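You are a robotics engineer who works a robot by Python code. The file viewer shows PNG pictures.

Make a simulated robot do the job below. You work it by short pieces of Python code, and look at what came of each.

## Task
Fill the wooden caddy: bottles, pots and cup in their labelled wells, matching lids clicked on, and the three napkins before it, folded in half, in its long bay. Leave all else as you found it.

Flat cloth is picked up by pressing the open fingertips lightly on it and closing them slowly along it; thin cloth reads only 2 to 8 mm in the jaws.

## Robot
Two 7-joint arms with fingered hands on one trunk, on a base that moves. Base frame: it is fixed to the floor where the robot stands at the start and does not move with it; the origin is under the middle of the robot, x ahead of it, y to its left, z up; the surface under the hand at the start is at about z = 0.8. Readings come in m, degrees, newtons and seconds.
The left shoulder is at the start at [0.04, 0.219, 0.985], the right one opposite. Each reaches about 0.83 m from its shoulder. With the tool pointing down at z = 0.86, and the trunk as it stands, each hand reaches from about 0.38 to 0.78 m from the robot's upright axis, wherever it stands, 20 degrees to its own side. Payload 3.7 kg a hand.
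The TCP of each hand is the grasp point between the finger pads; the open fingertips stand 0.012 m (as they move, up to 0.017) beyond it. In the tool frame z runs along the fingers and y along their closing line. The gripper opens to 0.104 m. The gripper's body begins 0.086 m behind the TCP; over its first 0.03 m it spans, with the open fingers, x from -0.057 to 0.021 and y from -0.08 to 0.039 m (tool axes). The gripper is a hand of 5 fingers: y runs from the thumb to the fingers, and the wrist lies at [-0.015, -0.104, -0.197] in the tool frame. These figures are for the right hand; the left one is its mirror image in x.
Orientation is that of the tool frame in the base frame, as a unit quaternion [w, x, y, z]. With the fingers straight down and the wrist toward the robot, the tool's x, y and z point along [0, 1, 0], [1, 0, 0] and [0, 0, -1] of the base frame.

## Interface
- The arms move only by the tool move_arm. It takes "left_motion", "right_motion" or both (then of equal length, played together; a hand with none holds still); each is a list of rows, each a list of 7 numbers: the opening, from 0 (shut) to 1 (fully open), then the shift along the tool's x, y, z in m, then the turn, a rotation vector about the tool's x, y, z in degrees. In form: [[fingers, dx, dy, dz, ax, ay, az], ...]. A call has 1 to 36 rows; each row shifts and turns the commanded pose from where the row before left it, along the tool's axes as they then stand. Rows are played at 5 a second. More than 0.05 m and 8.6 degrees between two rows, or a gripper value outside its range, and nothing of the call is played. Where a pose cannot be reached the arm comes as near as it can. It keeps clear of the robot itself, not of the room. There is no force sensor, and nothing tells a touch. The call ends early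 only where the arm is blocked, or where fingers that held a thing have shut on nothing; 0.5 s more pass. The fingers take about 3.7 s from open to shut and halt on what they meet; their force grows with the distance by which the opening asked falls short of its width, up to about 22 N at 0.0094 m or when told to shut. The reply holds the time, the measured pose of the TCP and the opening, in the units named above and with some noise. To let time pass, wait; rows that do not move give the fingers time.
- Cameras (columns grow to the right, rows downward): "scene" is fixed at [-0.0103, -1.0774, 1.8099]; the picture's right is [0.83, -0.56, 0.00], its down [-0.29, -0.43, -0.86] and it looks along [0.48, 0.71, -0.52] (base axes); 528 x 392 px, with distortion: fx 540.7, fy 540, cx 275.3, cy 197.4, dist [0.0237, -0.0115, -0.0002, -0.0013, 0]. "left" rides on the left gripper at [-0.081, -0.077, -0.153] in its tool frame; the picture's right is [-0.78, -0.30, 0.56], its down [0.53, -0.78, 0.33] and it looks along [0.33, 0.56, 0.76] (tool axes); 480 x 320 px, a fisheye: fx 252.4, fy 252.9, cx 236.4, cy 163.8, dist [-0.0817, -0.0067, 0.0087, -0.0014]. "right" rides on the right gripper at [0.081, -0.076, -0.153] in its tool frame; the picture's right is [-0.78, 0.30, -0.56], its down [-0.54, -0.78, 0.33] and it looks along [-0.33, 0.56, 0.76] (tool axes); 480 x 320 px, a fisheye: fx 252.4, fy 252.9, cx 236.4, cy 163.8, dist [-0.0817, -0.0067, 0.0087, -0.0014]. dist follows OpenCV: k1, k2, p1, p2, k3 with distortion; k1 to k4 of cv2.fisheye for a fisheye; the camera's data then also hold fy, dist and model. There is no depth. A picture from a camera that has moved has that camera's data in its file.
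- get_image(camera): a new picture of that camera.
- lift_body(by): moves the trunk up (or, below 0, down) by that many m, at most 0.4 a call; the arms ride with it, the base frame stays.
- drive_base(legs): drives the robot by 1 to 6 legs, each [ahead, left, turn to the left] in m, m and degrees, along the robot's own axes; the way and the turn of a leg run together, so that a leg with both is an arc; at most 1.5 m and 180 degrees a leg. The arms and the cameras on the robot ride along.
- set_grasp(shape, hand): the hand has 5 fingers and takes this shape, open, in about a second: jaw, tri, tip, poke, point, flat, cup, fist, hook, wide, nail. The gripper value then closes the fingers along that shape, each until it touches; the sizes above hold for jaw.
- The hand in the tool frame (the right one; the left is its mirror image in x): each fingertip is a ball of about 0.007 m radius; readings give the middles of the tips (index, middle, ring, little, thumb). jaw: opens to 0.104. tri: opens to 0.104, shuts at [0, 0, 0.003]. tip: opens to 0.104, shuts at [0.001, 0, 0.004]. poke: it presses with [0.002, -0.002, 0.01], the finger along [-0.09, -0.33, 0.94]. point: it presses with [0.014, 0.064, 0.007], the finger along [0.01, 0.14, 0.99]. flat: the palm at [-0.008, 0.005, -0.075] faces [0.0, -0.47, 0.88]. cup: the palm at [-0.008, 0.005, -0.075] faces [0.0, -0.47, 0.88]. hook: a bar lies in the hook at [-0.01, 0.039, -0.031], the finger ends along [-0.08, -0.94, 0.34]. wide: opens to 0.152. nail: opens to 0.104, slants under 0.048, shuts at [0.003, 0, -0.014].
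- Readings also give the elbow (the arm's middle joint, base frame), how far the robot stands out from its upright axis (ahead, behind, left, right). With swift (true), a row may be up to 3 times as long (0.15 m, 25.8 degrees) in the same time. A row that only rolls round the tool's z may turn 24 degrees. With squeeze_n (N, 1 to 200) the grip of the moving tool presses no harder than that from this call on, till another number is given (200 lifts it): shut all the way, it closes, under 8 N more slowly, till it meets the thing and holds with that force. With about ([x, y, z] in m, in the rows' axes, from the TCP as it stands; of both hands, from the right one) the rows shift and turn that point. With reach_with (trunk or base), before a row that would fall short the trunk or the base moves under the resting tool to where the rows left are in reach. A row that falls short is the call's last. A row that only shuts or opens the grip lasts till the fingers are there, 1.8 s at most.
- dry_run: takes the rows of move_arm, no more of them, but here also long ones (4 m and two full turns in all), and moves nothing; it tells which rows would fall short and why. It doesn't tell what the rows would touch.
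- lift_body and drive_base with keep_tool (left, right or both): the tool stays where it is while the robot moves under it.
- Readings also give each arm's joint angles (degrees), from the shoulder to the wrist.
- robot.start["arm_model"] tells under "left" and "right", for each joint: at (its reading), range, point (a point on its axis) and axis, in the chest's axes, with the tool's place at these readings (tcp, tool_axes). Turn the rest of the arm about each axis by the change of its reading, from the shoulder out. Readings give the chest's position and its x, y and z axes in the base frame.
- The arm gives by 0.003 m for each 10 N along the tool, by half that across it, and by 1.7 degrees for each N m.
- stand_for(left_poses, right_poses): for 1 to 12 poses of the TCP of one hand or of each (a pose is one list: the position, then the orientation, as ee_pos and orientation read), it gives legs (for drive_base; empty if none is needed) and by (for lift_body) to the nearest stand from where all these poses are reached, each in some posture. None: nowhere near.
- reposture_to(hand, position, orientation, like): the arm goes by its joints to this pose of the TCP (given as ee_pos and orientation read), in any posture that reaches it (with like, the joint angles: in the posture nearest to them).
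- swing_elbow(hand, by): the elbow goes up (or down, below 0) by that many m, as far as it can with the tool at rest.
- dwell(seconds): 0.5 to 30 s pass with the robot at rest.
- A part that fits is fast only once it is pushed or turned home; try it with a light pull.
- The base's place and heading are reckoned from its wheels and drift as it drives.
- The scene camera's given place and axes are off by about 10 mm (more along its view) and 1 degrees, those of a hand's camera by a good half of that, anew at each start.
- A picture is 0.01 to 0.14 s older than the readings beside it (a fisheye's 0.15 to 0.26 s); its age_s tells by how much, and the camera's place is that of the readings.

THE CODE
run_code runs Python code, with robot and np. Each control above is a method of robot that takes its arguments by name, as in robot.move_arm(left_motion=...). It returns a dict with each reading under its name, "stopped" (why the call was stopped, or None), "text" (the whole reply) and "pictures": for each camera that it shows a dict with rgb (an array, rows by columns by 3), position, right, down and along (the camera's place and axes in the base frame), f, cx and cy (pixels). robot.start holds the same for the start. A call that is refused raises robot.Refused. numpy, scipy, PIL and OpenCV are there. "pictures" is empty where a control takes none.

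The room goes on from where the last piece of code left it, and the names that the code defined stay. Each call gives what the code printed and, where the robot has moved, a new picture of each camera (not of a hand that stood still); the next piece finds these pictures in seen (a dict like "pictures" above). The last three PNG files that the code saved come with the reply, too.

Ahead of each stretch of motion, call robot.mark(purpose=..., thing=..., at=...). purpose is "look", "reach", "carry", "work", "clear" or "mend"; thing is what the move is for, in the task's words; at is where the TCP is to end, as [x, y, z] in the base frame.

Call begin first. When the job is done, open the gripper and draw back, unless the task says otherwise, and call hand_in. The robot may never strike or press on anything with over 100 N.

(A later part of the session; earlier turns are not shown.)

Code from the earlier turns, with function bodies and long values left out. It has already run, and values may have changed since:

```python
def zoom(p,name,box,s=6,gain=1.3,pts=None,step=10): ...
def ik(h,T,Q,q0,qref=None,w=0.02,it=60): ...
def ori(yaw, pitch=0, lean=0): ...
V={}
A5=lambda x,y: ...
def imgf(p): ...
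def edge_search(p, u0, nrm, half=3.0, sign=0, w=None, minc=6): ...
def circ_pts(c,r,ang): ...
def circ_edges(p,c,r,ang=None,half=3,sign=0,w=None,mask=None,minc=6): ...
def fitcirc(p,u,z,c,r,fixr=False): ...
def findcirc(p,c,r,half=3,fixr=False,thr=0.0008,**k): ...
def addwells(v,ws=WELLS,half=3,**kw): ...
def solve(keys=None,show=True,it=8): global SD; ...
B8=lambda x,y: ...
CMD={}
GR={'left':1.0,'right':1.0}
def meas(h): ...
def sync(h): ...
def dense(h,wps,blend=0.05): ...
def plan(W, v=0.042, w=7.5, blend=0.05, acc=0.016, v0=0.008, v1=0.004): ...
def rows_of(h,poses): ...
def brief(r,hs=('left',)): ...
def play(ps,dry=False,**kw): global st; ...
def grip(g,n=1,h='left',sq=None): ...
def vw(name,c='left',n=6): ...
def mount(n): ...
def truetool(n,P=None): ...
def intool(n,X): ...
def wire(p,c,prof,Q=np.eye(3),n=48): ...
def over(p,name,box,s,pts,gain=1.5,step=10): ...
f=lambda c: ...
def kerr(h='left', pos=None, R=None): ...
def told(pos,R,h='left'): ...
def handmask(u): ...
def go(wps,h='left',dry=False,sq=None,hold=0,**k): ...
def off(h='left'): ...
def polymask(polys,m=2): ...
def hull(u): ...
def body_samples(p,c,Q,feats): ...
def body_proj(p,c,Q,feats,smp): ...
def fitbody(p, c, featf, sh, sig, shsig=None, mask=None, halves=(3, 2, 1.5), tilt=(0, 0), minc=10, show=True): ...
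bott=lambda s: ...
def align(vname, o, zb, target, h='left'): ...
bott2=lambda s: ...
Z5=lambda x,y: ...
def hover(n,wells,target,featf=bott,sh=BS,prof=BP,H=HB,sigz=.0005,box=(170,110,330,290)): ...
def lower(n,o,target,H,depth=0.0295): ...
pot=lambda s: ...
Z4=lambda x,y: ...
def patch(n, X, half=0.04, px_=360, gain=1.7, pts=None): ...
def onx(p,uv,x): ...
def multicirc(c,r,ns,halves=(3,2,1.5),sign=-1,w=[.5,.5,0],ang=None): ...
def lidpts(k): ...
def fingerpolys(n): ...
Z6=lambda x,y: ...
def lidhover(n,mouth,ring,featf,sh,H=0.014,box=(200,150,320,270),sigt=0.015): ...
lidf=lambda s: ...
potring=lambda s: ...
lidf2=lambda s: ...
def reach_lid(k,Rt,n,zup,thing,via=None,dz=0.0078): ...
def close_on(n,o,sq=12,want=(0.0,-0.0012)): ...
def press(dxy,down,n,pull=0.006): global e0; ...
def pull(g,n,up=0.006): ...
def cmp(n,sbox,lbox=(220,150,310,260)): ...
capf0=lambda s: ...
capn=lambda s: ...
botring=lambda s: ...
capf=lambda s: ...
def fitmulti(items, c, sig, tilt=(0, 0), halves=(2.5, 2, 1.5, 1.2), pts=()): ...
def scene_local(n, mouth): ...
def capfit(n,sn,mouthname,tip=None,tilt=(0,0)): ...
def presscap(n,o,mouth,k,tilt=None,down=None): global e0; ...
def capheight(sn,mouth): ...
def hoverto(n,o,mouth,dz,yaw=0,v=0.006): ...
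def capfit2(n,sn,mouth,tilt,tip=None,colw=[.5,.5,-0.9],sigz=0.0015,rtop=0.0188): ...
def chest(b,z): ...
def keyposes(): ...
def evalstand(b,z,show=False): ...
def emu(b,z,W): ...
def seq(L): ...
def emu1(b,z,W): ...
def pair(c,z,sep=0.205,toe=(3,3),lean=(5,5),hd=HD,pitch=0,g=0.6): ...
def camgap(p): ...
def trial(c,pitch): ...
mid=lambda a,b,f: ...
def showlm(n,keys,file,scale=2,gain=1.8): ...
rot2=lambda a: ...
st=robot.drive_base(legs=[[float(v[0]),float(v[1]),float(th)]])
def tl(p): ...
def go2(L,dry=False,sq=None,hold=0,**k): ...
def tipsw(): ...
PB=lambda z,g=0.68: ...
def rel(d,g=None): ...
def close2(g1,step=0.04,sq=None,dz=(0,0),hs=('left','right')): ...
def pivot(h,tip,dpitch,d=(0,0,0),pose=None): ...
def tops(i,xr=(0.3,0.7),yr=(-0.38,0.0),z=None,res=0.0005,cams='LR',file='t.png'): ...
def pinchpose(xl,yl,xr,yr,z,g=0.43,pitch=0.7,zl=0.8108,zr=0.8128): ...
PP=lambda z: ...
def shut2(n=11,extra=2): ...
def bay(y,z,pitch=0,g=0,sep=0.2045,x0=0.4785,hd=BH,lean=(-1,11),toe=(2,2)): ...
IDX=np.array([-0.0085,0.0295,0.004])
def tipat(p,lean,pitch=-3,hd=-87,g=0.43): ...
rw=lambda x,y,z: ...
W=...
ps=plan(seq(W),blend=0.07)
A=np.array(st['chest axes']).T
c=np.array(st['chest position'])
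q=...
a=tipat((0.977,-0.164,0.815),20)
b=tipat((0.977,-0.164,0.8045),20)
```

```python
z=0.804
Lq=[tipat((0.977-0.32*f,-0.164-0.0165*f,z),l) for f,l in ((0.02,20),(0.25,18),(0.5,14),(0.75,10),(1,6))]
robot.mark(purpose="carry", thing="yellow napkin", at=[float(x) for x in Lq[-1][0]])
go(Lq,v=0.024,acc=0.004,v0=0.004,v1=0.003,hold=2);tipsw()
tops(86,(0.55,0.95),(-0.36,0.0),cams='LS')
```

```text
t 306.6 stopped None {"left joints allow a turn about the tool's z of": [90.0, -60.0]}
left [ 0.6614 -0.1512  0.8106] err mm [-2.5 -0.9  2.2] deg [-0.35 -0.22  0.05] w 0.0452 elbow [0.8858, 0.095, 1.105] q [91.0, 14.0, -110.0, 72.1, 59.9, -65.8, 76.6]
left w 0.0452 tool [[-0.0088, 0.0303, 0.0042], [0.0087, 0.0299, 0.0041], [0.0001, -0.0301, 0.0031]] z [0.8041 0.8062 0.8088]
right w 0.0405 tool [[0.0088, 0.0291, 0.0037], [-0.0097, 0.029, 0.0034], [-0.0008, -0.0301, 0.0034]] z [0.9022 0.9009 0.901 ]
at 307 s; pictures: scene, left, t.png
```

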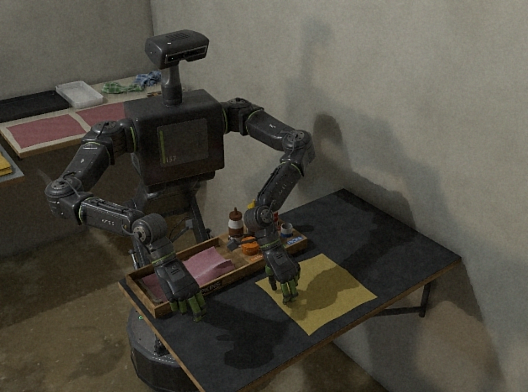

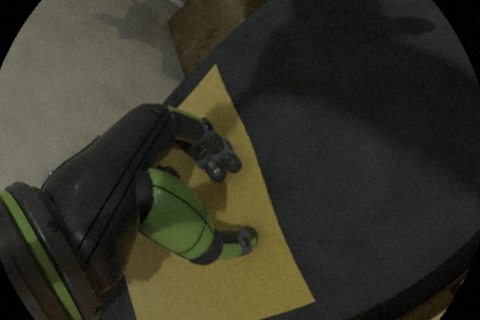

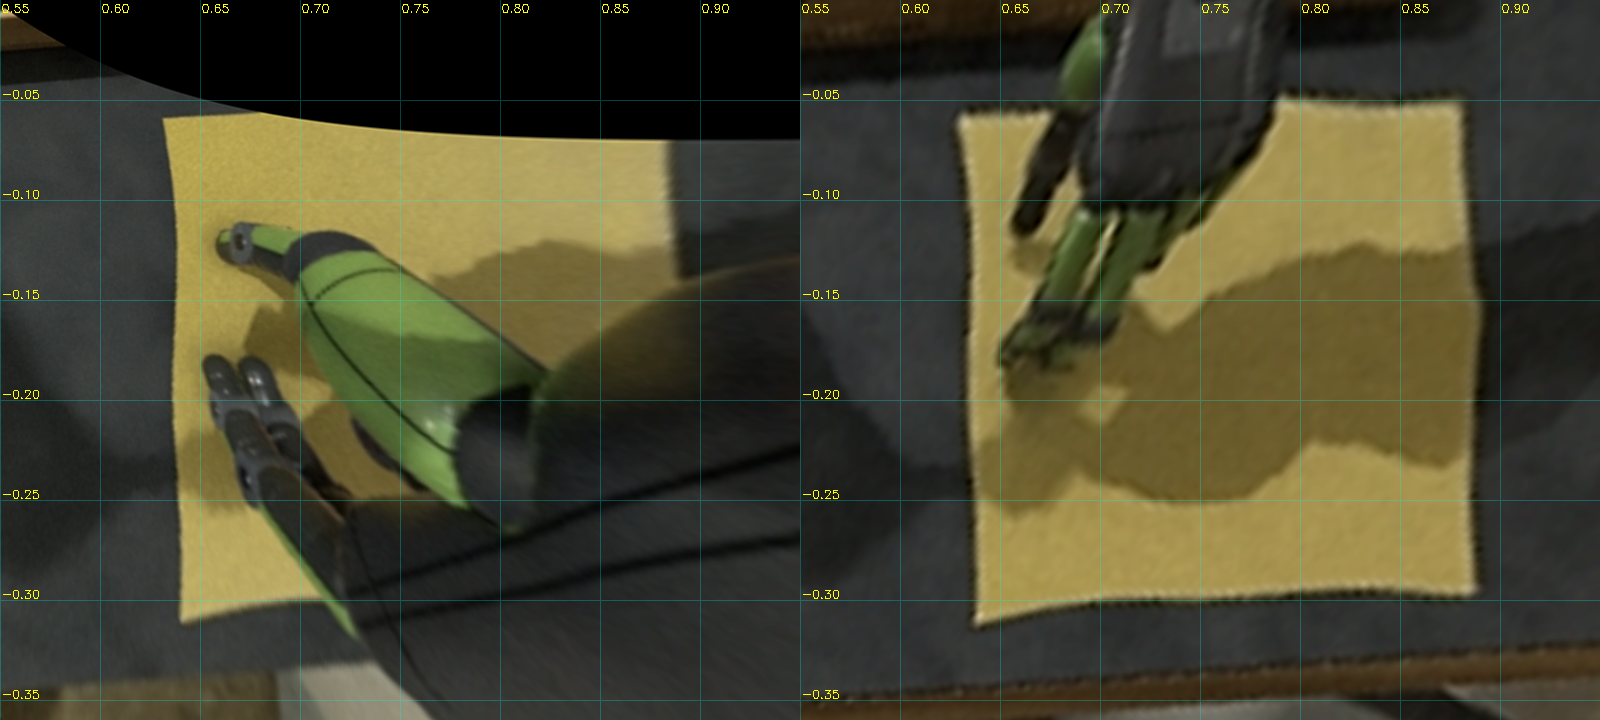

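```python
b=pinchpose(0.866,-0.163,0.663,-0.1705,0.075)
a={'left':(CMD['left'][0]+[0.004,0,0.03],CMD['left'][1],0.43),'right':(CMD['right'][0]+[0.015,0,0],CMD['right'][1],0.43)}
robot.mark(purpose="reach", thing="yellow napkin", at=[float(x) for x in b['left'][0]])
go2([a,b],blend=0.02,hold=2)
tops(87,(0.58,0.98),(-0.36,0.0))
```

```text
camgap 0.0655 rows 11
t 309.0 stopped None {"left joints allow a turn about the tool's z of": [90.0, -110.0], "right joints allow a turn about the tool's z of": [50.0, -60.0]}
left [ 0.8636 -0.1627  0.8848] err mm [-2.9 -0.6  1.5] deg [-0.03  0.08  0.13] w 0.0452 elbow [1.069, 0.1781, 1.1331] q [99.1, 50.7, -107.9, 87.9, 69.4, -49.7, 53.4]
right [ 0.6636 -0.1706  0.8873] err mm [-0.5 -0.8 -0.4] deg [0.17 0.15 0.29] w 0.0408 elbow [0.4039, 0.1341, 1.0851] q [86.3, 1.1, -87.5, 57.6, 59.3, -61.7, 54.2]
at 309 s; pictures: scene, right, left, t.png
```

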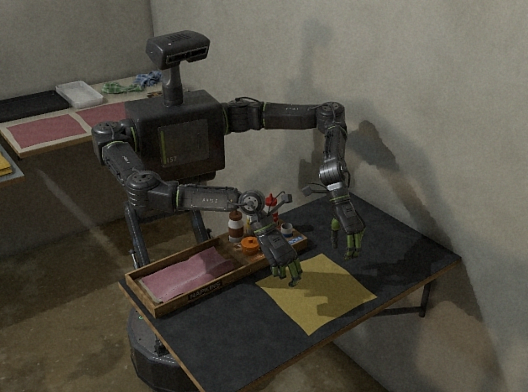

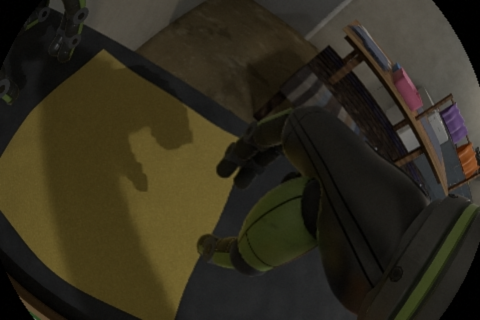

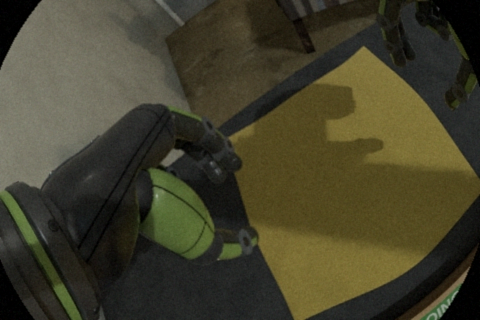

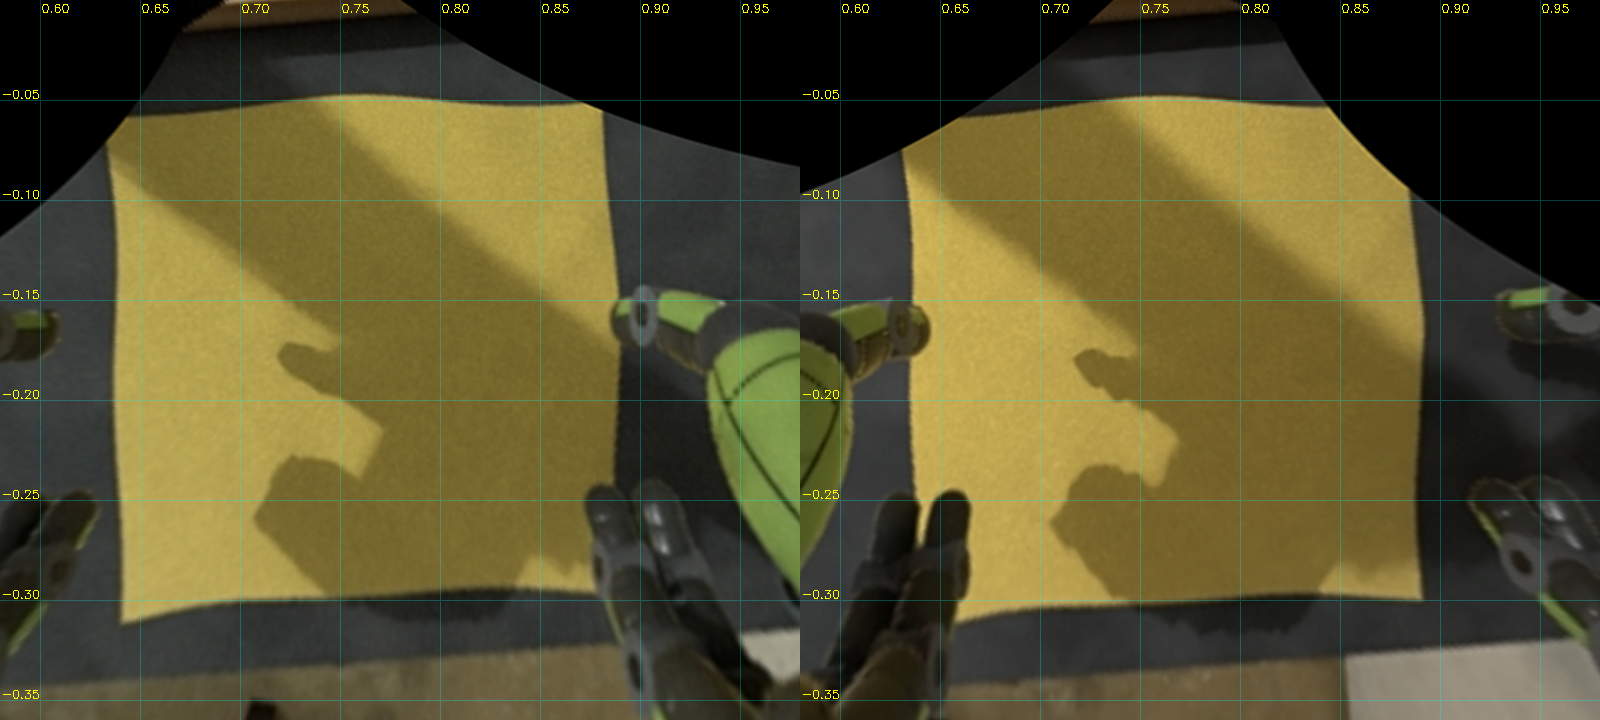

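```python
sync('left');sync('right')
PP=lambda z:pinchpose(0.865,-0.164,0.662,-0.1715,z)
robot.mark(purpose="reach", thing="yellow napkin", at=[float(x) for x in PP(0)['left'][0]])
go2([PP(0.035),PP(0.005),PP(-0.0017)],v=[0.025,0.015,0.003],blend=0.02,hold=1);tipsw()
```

```text
camgap 0.0639 rows 9
t 311.2 stopped None {"left joints allow a turn about the tool's z of": [20.0, -110.0], "right joints allow a turn about the tool's z of": [40.0, -50.0]}
left [ 0.8657 -0.1629  0.8083] err mm [ 0.4 -0.2  1.6] deg [-0.06  0.16  0.09] w 0.0457 elbow [1.062, 0.17, 1.0981] q [89.5, 49.1, -108.4, 84.4, 61.4, -42.1, 58.0]
right [ 0.6636 -0.1708  0.8122] err mm [ 0.5 -0.   1.1] deg [-0.27  0.14 -0.18] w 0.0452 elbow [0.4128, 0.1389, 1.047] q [79.4, -0.4, -91.3, 53.7, 53.9, -54.4, 57.1]
left w 0.0457 tool [[-0.0093, 0.0295, 0.0036], [0.0073, 0.0301, 0.0038], [0.0001, -0.0301, 0.0031]] z [0.8059 0.8043 0.8048]
right w 0.0452 tool [[0.0088, 0.0291, 0.0037], [-0.009, 0.0304, 0.0026], [0.0, -0.0302, 0.0035]] z [0.8097 0.8093 0.8082]
at 311 s; pictures: scene, right, left
```

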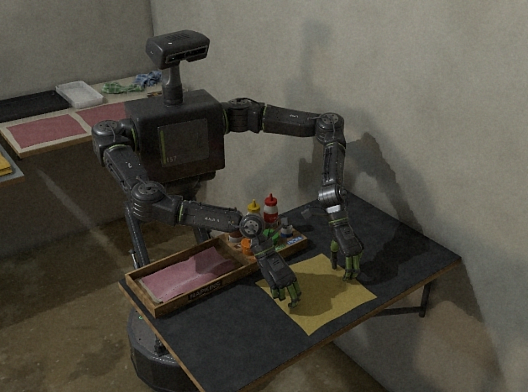

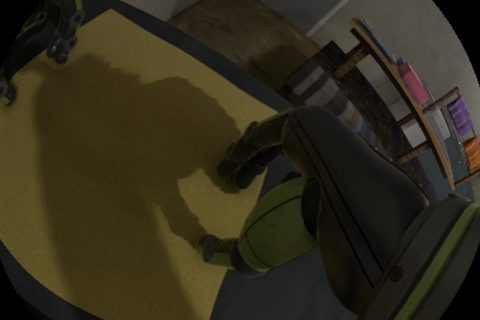

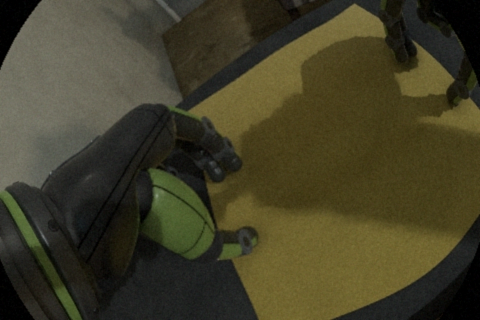

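```python
robot.mark(purpose="work", thing="yellow napkin", at=[float(x) for x in CMD['left'][0]])
shut2();tipsw()
tops(88,(0.58,0.98),(-0.36,0.0))
zoom(V['L88'],'z1.png',(170,130,350,320),4,1.8);zoom(V['R88'],'z2.png',(130,130,310,320),4,2.4)
```

```text
time: 312.9
left_ee_pos: [0.8659, -0.1638, 0.8085]
left_orientation: [0.007, 0.999, -0.01, -0.041]
left_width: 0.0385
left_shape: tri
left_fingertips: [[-0.0078, 0.0244, 0.0041], [0.0084, 0.0244, 0.0044], [0.0244, -0.0075, -0.0545], [0.0352, -0.008, -0.0625], [0.0002, -0.0292, 0.0029]]
left_joint angles: [89.6, 49.1, -108.4, 84.4, 61.2, -42.1, 58.2]
left_elbow: [1.062, 0.17, 1.0981]
right_ee_pos: [0.6631, -0.1723, 0.8128]
right_orientation: [0.007, 0.998, 0.043, 0.043]
right_width: 0.0352
right_shape: tri
right_fingertips: [[0.0092, 0.0251, 0.004], [-0.0081, 0.0254, 0.0034], [-0.0252, -0.0069, -0.0556], [-0.0365, -0.0079, -0.0619], [-0.0006, -0.0272, 0.0022]]
right_joint angles: [79.5, -0.5, -91.2, 53.5, 54.0, -54.5, 56.9]
right_elbow: [0.4128, 0.1389, 1.047]
left joints allow a turn about the tool's z of: [20.0, -110.0]
right joints allow a turn about the tool's z of: [40.0, -50.0]
trunk travel left (down, up): [-0.343, 0.129]
robot x, y, heading: [0.642, 0.4696, -95.1]
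stands out: [0.7, 0.38, 0.52, 0.27]
chest position: [0.642, 0.4682, 1.1048]
chest axes: [[-0.0895, -0.996, -0.0024], [0.996, -0.0895, -0.0016], [0.0014, -0.0026, 1.0]]
stopped in row 2 (left hand): the held thing left the tool; the commanded pose is now the measured one
t 312.9 stopped stopped in row 2 (left hand): the held thing left the tool; the commanded pose is now the measured one {"left joints allow a turn about the tool's z of": [20.0, -110.0], "right joints allow a turn about the tool's z of": [40.0, -50.0], 'stopped in row 2 (left hand)': 'the held thing left the tool; the commanded pose is now the measured one'}
left [ 0.8659 -0.1638  0.8085] err mm [ 0.6 -1.1  1.8] deg [-0.17  0.16  0.1 ] w 0.0385 elbow [1.062, 0.17, 1.0981] q [89.6, 49.1, -108.4, 84.4, 61.2, -42.1, 58.2]
right [ 0.6631 -0.1723  0.8128] err mm [-0.  -1.5  1.7] deg [-0.38  0.14 -0.3 ] w 0.0352 elbow [0.4128, 0.1389, 1.047] q [79.5, -0.5, -91.2, 53.5, 54.0, -54.5, 56.9]
left w 0.0385 tool [[-0.0078, 0.0244, 0.0041], [0.0084, 0.0244, 0.0044], [0.0002, -0.0292, 0.0029]] z [0.8054 0.8038 0.8052]
right w 0.0352 tool [[0.0092, 0.0251, 0.004], [-0.0081, 0.0254, 0.0034], [-0.0006, -0.0272, 0.0022]] z [0.81   0.8092 0.8101]
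at 313 s; pictures: scene, right, left, t.png, z1.png, z2.png
```

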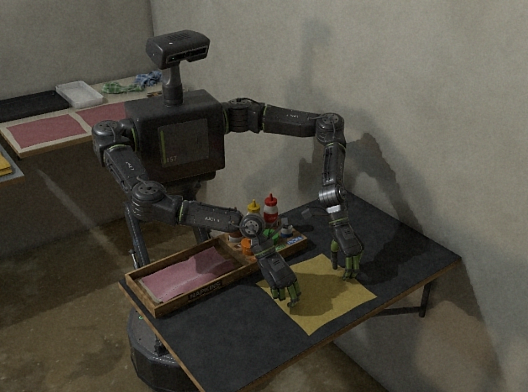

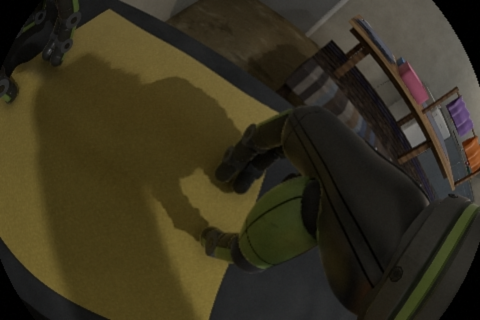

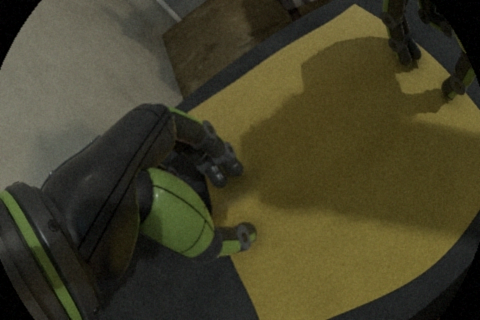

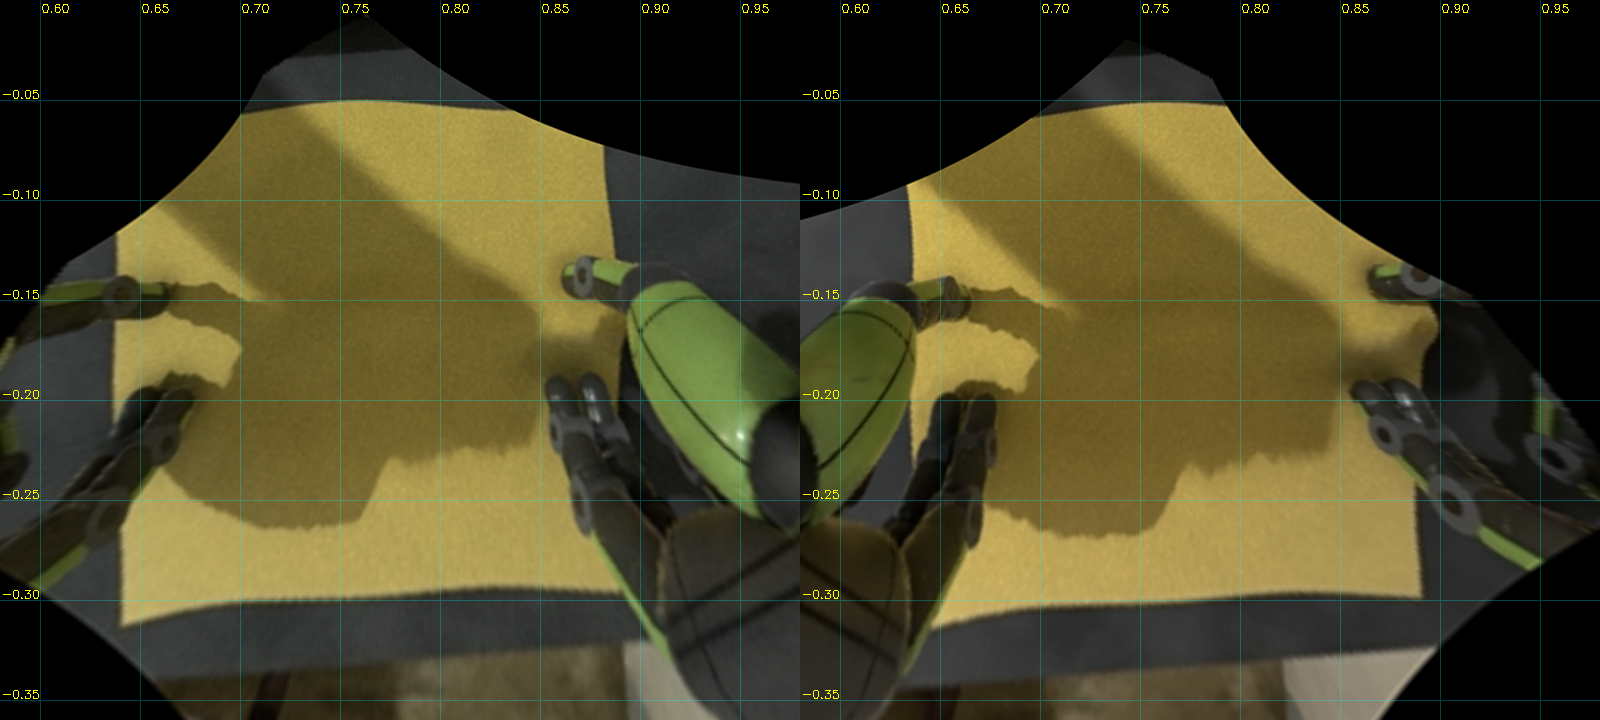

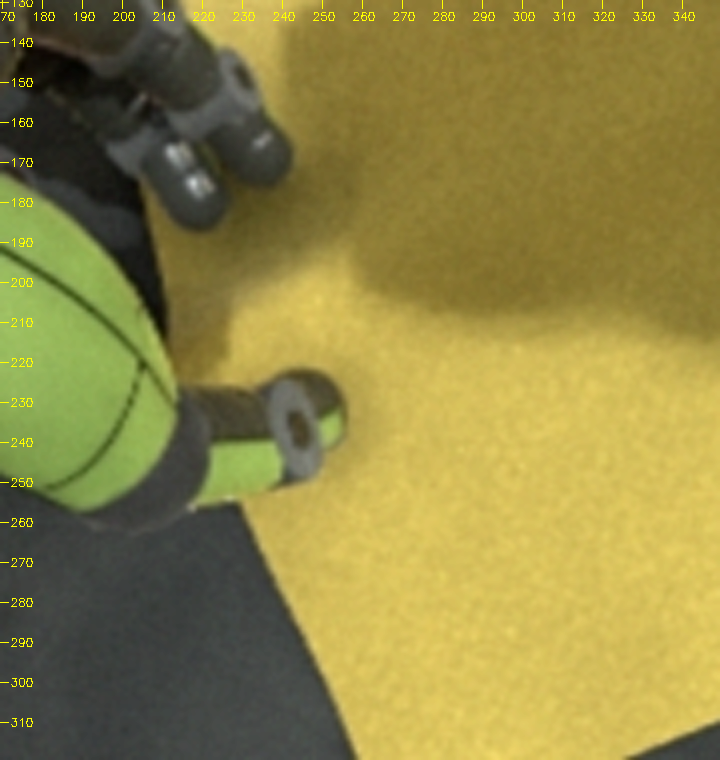

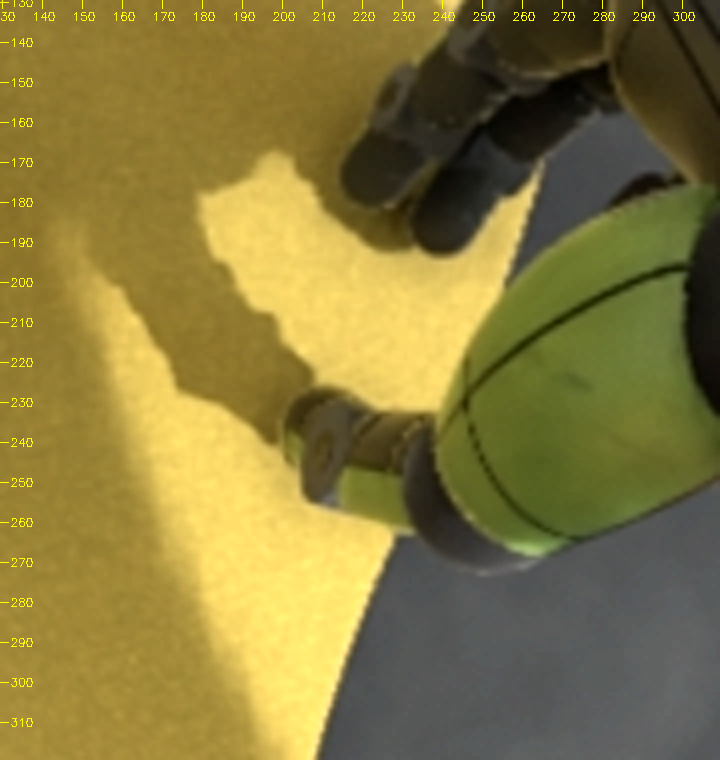

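```python
sync('left');sync('right');GR['left']=0.36;GR['right']=0.335
dz={'left':-0.0012,'right':-0.0014}
n=9
ps={h:[(CMD[h][0]+[0,0,dz[h]],CMD[h][1],max(0,GR[h]*(1-max(0,i)/n))) for i in range(n+3)] for h in ('left','right')}
play(ps,squeeze_n=8);tipsw()
tops(89,(0.58,0.98),(-0.36,0.0))
zoom(V['L89'],'z1.png',(170,130,350,320),4,1.8);zoom(V['R89'],'z2.png',(130,130,310,320),4,2.4)
```

```text
t 317.3 stopped None {"left joints allow a turn about the tool's z of": [20.0, -110.0], "right joints allow a turn about the tool's z of": [40.0, -50.0]}
left [ 0.866  -0.1636  0.8078] err mm [0.1 0.2 0.5] deg [ 0.11 -0.   -0.  ] w 0.0035 elbow [1.0621, 0.171, 1.0971] q [89.5, 49.2, -108.3, 84.5, 61.1, -42.0, 58.2]
right [ 0.6639 -0.1717  0.8106] err mm [ 0.8  0.6 -0.8] deg [0. 0. 0.] w 0.0065 elbow [0.4129, 0.139, 1.0462] q [79.3, -0.5, -91.3, 53.6, 53.7, -54.4, 57.2]
left w 0.0035 tool [[-0.0093, 0.0063, 0.004], [0.008, 0.0059, 0.0034], [-0.0006, -0.0084, 0.002]] z [0.8047 0.8038 0.8057]
right w 0.0065 tool [[0.008, 0.0083, 0.0032], [-0.0087, 0.0107, 0.0015], [0.0003, -0.0008, 0.0]] z [0.8082 0.8086 0.8106]
at 317 s; pictures: scene, right, left, t.png, z1.png, z2.png
```

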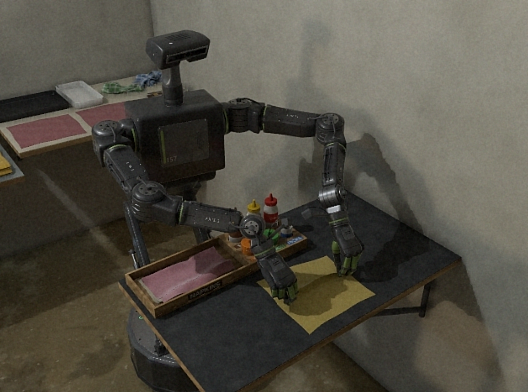

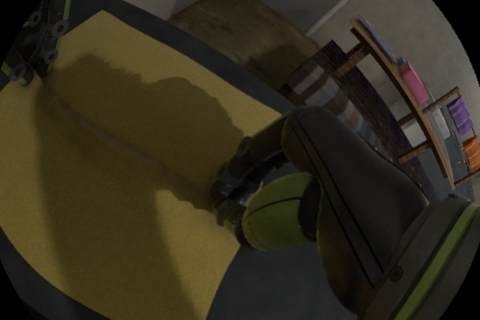

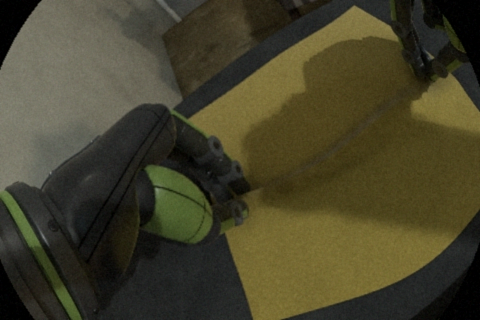

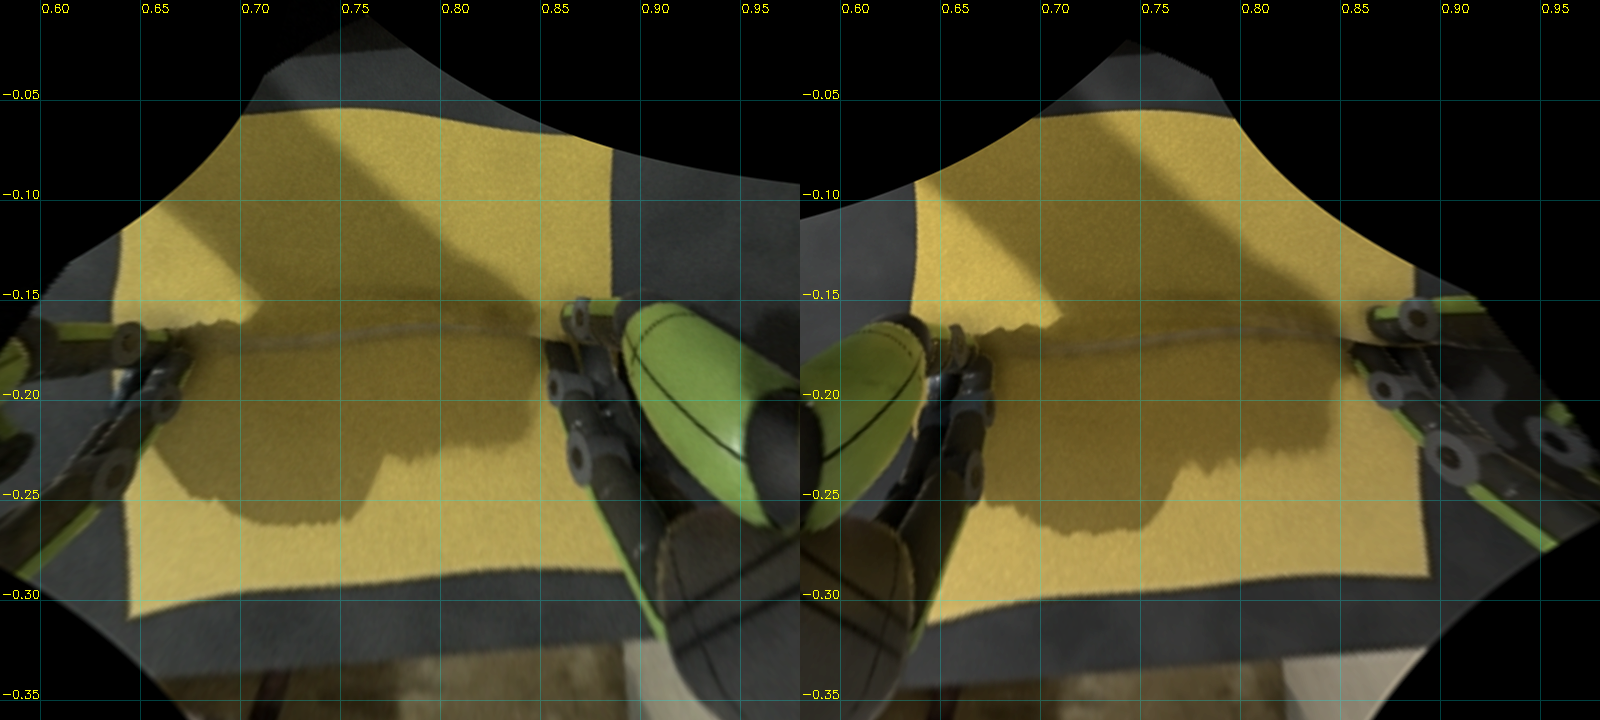

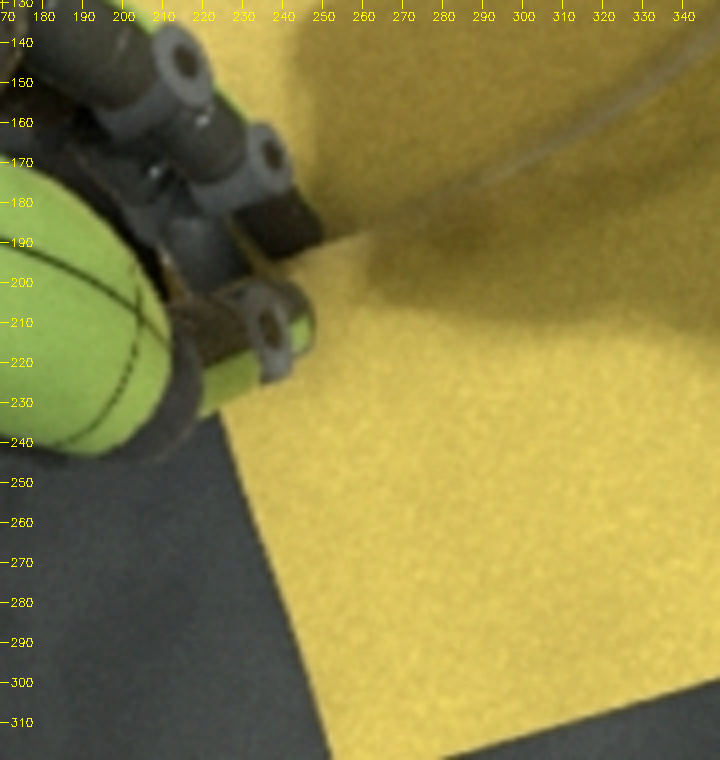

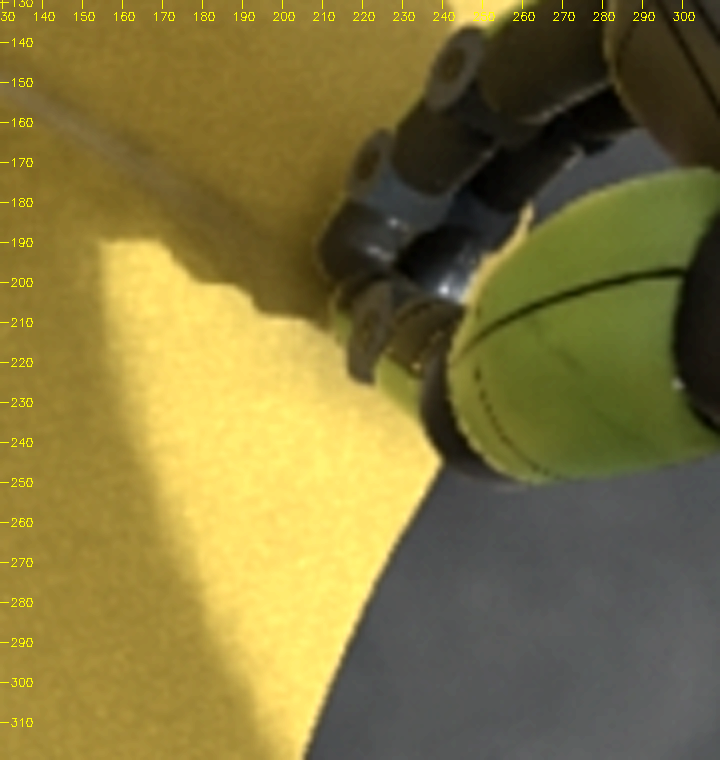

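```python
p,R=CMD['right']
robot.mark(purpose="mend", thing="yellow napkin", at=[float(x) for x in p])
up=np.array([p[0],-0.1705,0.8185])
ps={'right':[(p+[0,0,0.004],R,0.0),(up,R,0.41),(up,R,0.41),(up,R,0.41)]}
play(ps)
go([(np.array([p[0],-0.1705,0.8103]),R,0.41)],h='right',v=0.003,hold=1);tipsw()
tops(90,(0.58,0.98),(-0.36,0.0))
```

```text
t 318.6 stopped None {"right joints allow a turn about the tool's z of": [40.0, -60.0]}
right [ 0.6635 -0.1701  0.8179] err mm [ 0.4  0.4 -0.6] deg [0.11 0.   0.  ] w 0.0418 elbow [0.41, 0.138, 1.0491] q [79.9, 0.1, -90.9, 55.0, 53.8, -55.3, 57.5]
t 319.5 stopped None {"right joints allow a turn about the tool's z of": [40.0, -50.0]}
right [ 0.6633 -0.1699  0.8125] err mm [0.2 0.6 2.2] deg [0.11 0.   0.  ] w 0.0425 elbow [0.412, 0.1388, 1.046] q [79.2, -0.2, -90.9, 54.2, 53.5, -54.8, 57.3]
left w 0.0035 tool [[-0.0093, 0.0063, 0.004], [0.008, 0.0059, 0.0034], [-0.0006, -0.0084, 0.002]] z [0.8048 0.8039 0.8058]
right w 0.0425 tool [[0.0092, 0.0283, 0.0045], [-0.0079, 0.0282, 0.0038], [0.0, -0.0284, 0.003]] z [0.8092 0.8085 0.8091]
at 320 s; pictures: scene, right, t.png
```

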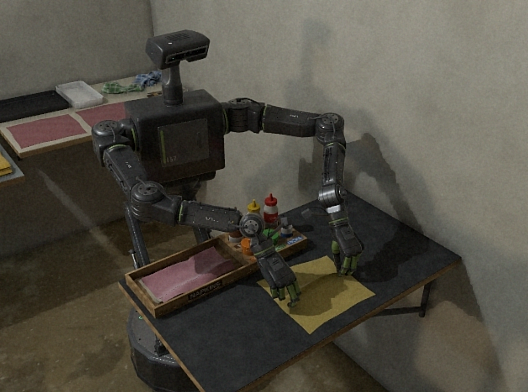

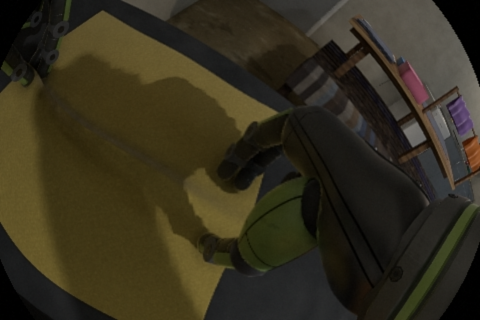

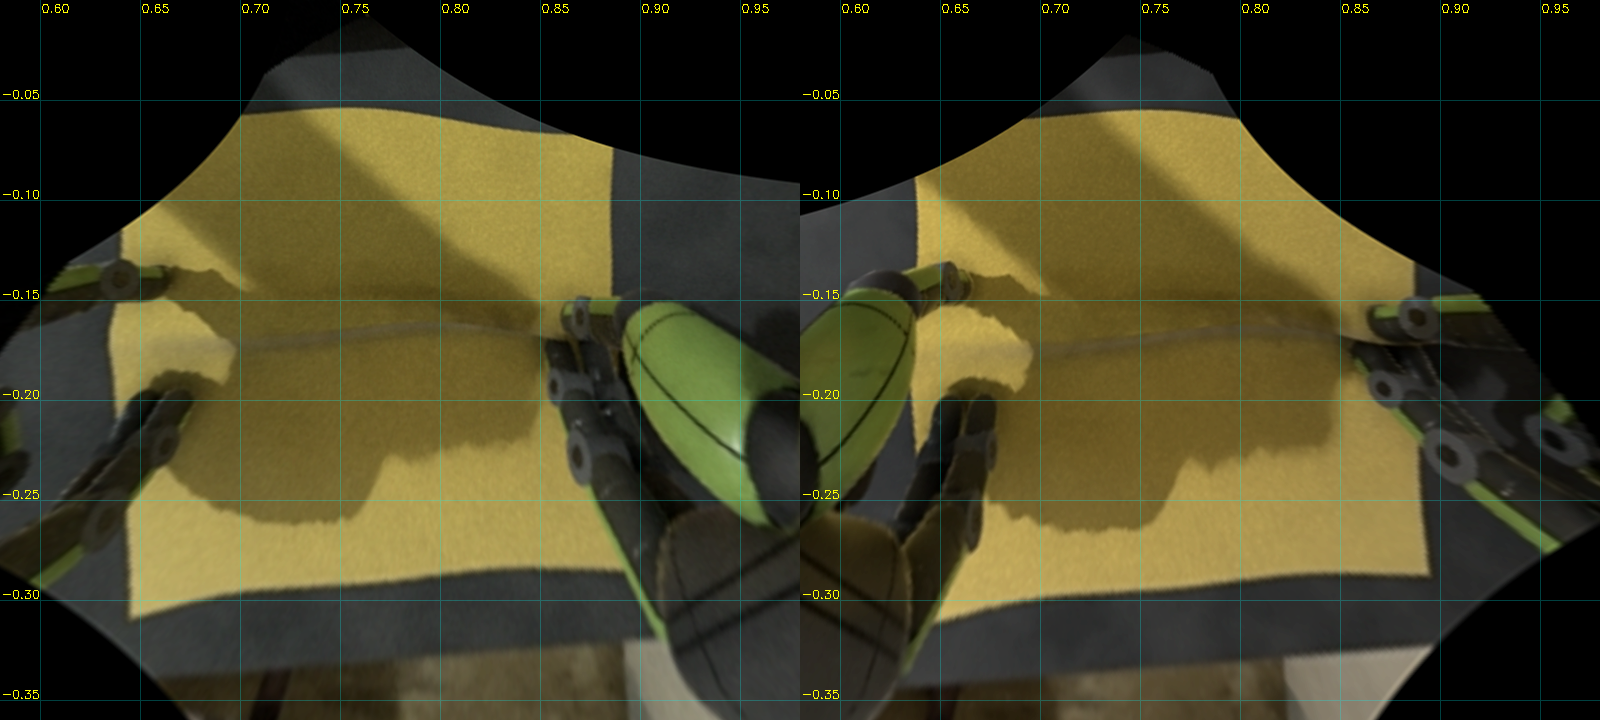

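```python
p,R=CMD['right'];n=11
robot.mark(purpose="work", thing="yellow napkin", at=[float(x) for x in p])
ps={'right':[(p+[0,0,-0.0009*np.clip((i-2)/6,0,1)],R,max(0,0.41*(1-(i+1)/n))) for i in range(n+2)]}
play(ps,squeeze_n=8);tipsw()
tops(91,(0.58,0.98),(-0.36,0.0))
zoom(V['R91'],'z2.png',(130,130,310,320),4,2.4);zoom(V['L91'],'z1.png',(380,20,480,120),7,2.0)
```

```text
t 323.3 stopped None {"right joints allow a turn about the tool's z of": [40.0, -50.0]}
right [ 0.6637 -0.1704  0.8108] err mm [0.6 0.1 1.4] deg [-0.23 -0.01 -0.01] w 0.0115 elbow [0.4119, 0.139, 1.0448] q [79.1, -0.1, -91.1, 54.5, 52.9, -54.5, 57.8]
left w 0.0035 tool [[-0.0093, 0.0063, 0.004], [0.008, 0.0059, 0.0034], [-0.0006, -0.0084, 0.002]] z [0.8047 0.8038 0.8057]
right w 0.0115 tool [[0.0075, 0.01, 0.0031], [-0.0098, 0.0123, 0.0018], [0.0014, -0.0054, -0.0006]] z [0.8086 0.8084 0.8114]
at 323 s; pictures: scene, right, t.png, z2.png, z1.png
```

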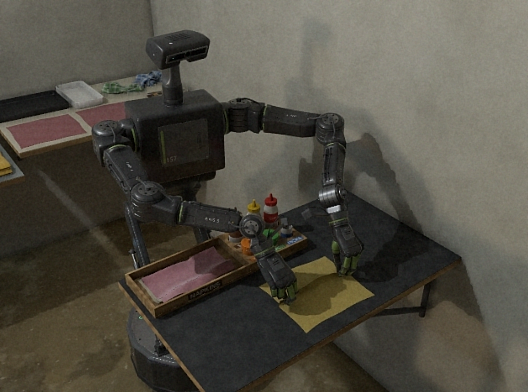

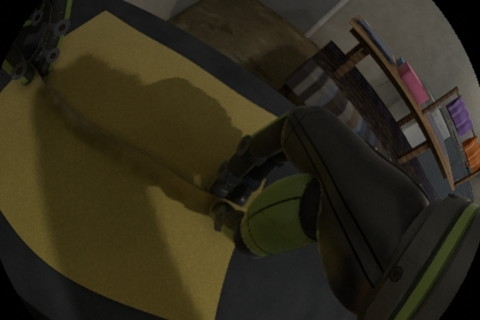

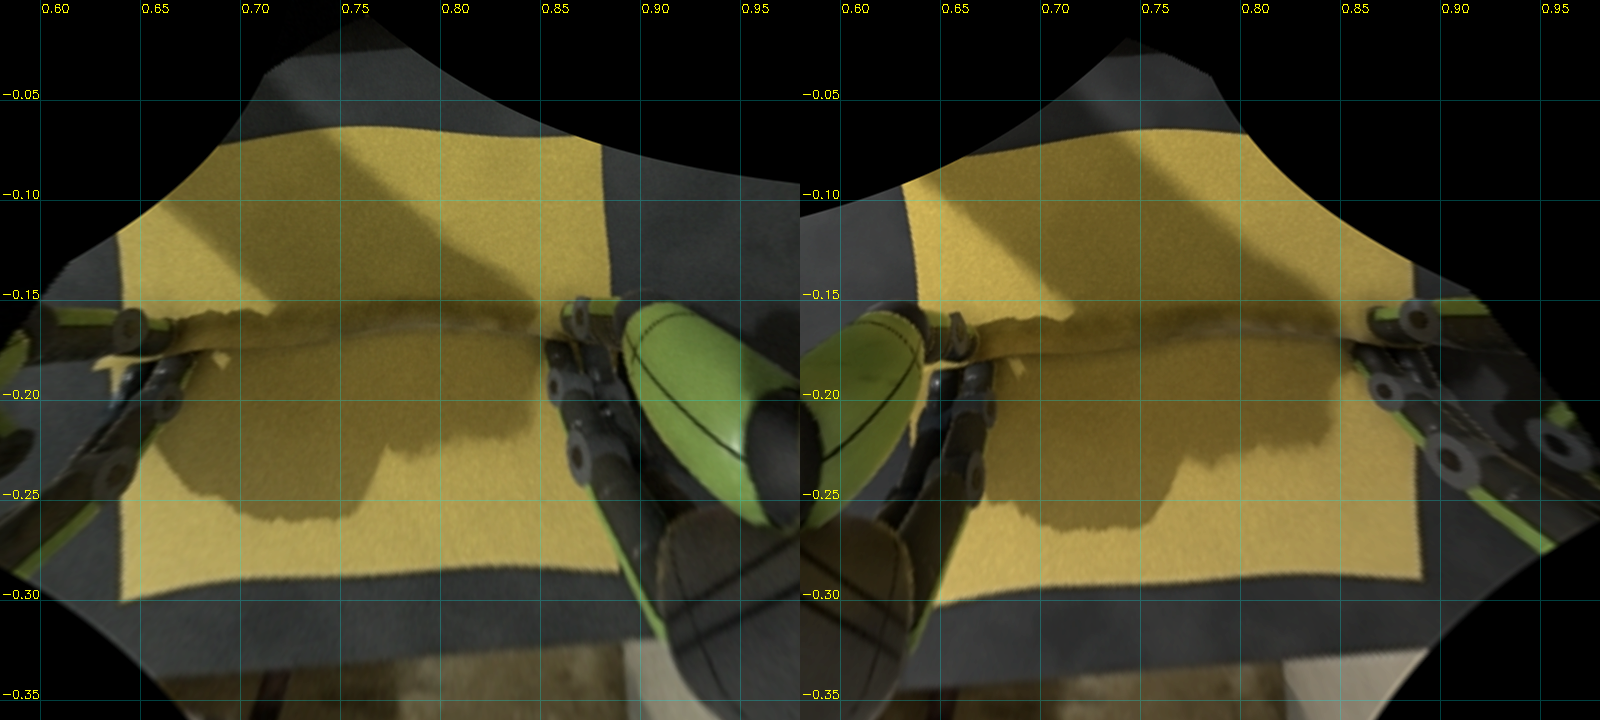

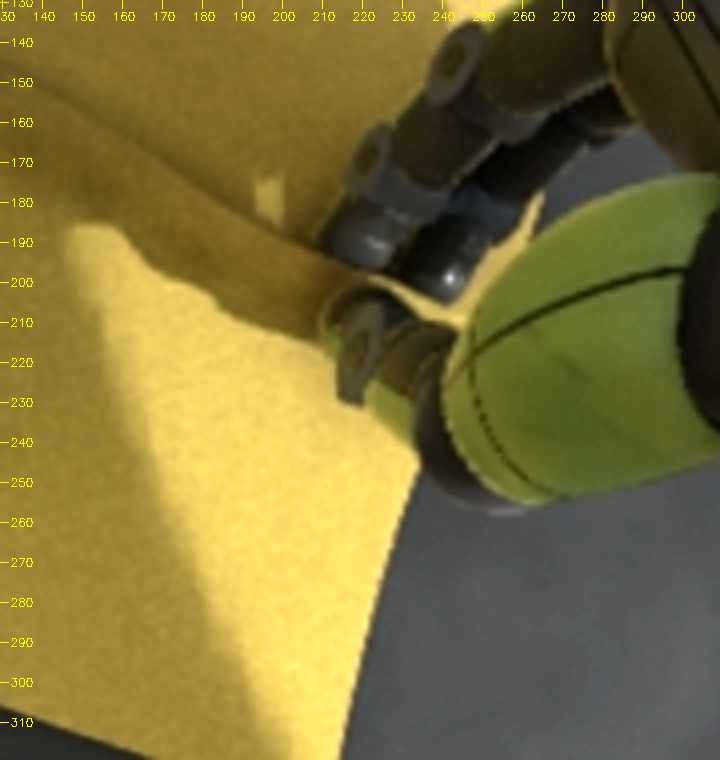

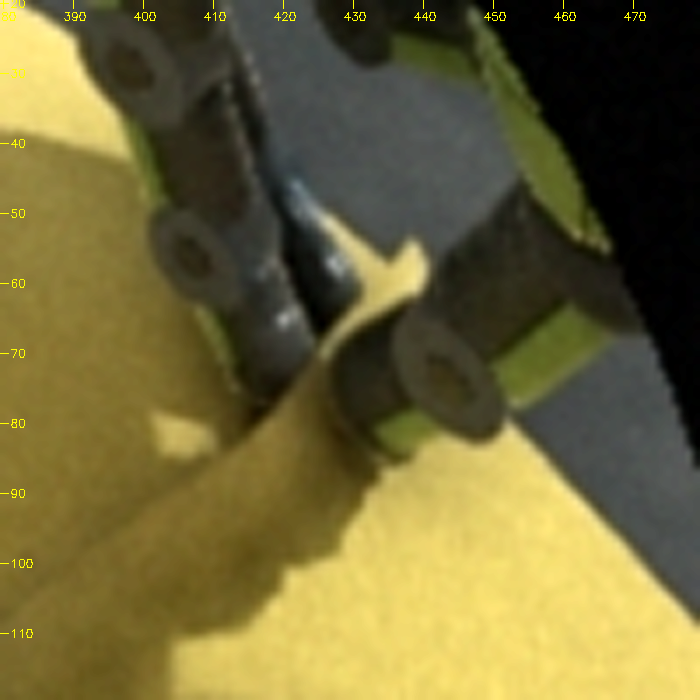

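```python
k=dict(sep=0.2025,x0=0.477,hd=-85.5)
a=rel({'left':(0,0,0.03),'right':(0,0,0.03)},0);b=rel({'left':(0,0,0.172),'right':(0,0,0.172)},0)
c=tl(pair((0.52,-0.13),0.988,sep=0.2025,toe=(2,2),lean=(0,10),hd=-86,g=0))
d=bay(0.0,0.99,**k);e=bay(0.108,0.988,**k)
robot.mark(purpose="carry", thing="yellow napkin", at=[float(x) for x in e['left'][0]])
kw=dict(v=[0.009,0.018,0.026,0.024,0.018],blend=[0.02,0.02,0.07,0.03],acc=0.005,v1=0.003)
ps=plan(seq([a,b,c,d,e]),**kw);print(len(ps['left']),min(camgap({h:ps[h][i] for h in ps}) for i in range(len(ps['left']))))
play({h:ps[h][1::2] for h in ps},dry=True)
```

```text
34 0.06409608364770887
17 rows: every row is in reach
left fingertips at the last pose, as now bent (base frame): [[0.566, 0.11, 0.981], [0.584, 0.11, 0.983], [0.598, 0.121, 1.051], [0.61, 0.123, 1.056], [0.574, 0.124, 0.984]]
right fingertips at the last pose, as now bent (base frame): [[0.382, 0.092, 0.985], [0.366, 0.088, 0.982], [0.335, 0.101, 1.046], [0.323, 0.102, 1.048], [0.373, 0.106, 0.986]]
at 323 s; pictures: scene
```

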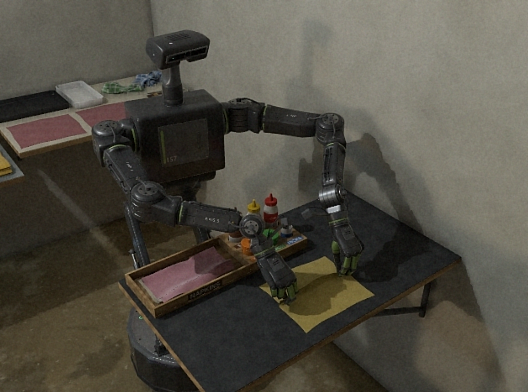

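```python
c=tl(pair((0.55,-0.14),0.988,sep=0.2025,toe=(2,2),lean=(0,10),hd=-86,g=0));d=bay(-0.08,0.99,**k)
robot.mark(purpose="carry", thing="yellow napkin", at=[float(x) for x in d['left'][0]])
go2([a,b,c,d],v=[0.009,0.018,0.026,0.022],blend=[0.02,0.02,0.05],acc=0.005,v1=0.003,hold=3);tipsw()
vw('L92','left',6);vw('R92','right',6);vw('S92','scene',8)
zoom(V['L92'],'z1.png',(220,50,480,280),4,1.8);zoom(V['R92'],'z2.png',(0,70,260,300),4,2.3);zoom(V['S92'],'z3.png',(130,200,280,330),7,1.7)
```

```text
camgap 0.0641 rows 29
t 330.0 stopped None {"left joints allow a turn about the tool's z of": [140.0, -80.0], "right joints allow a turn about the tool's z of": [130.0, -100.0]}
left [ 0.5888 -0.072   0.9875] err mm [-0.2  0.5 -0.7] deg [0.01 0.07 0.13] w 0.0035 elbow [0.8792, 0.1121, 1.2089] q [109.7, 12.7, -100.8, 89.2, 71.8, -81.2, 85.8]
right [ 0.3871 -0.0871  0.9888] err mm [-0.4  0.5 -1.1] deg [ 0.14 -0.    0.04] w 0.0095 elbow [0.172, 0.2508, 1.105] q [88.2, 49.4, -73.3, 91.6, 78.7, -68.4, 34.4]
left w 0.0035 tool [[-0.0093, 0.0063, 0.004], [0.008, 0.0059, 0.0034], [-0.0001, -0.0077, 0.0013]] z [0.9833 0.9843 0.9862]
right w 0.0095 tool [[0.0075, 0.01, 0.0031], [-0.0085, 0.0104, 0.0021], [0.0015, -0.0041, 0.0011]] z [0.9872 0.9851 0.988 ]
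at 331 s; pictures: scene, right, left, z1.png, z2.png, z3.png
```

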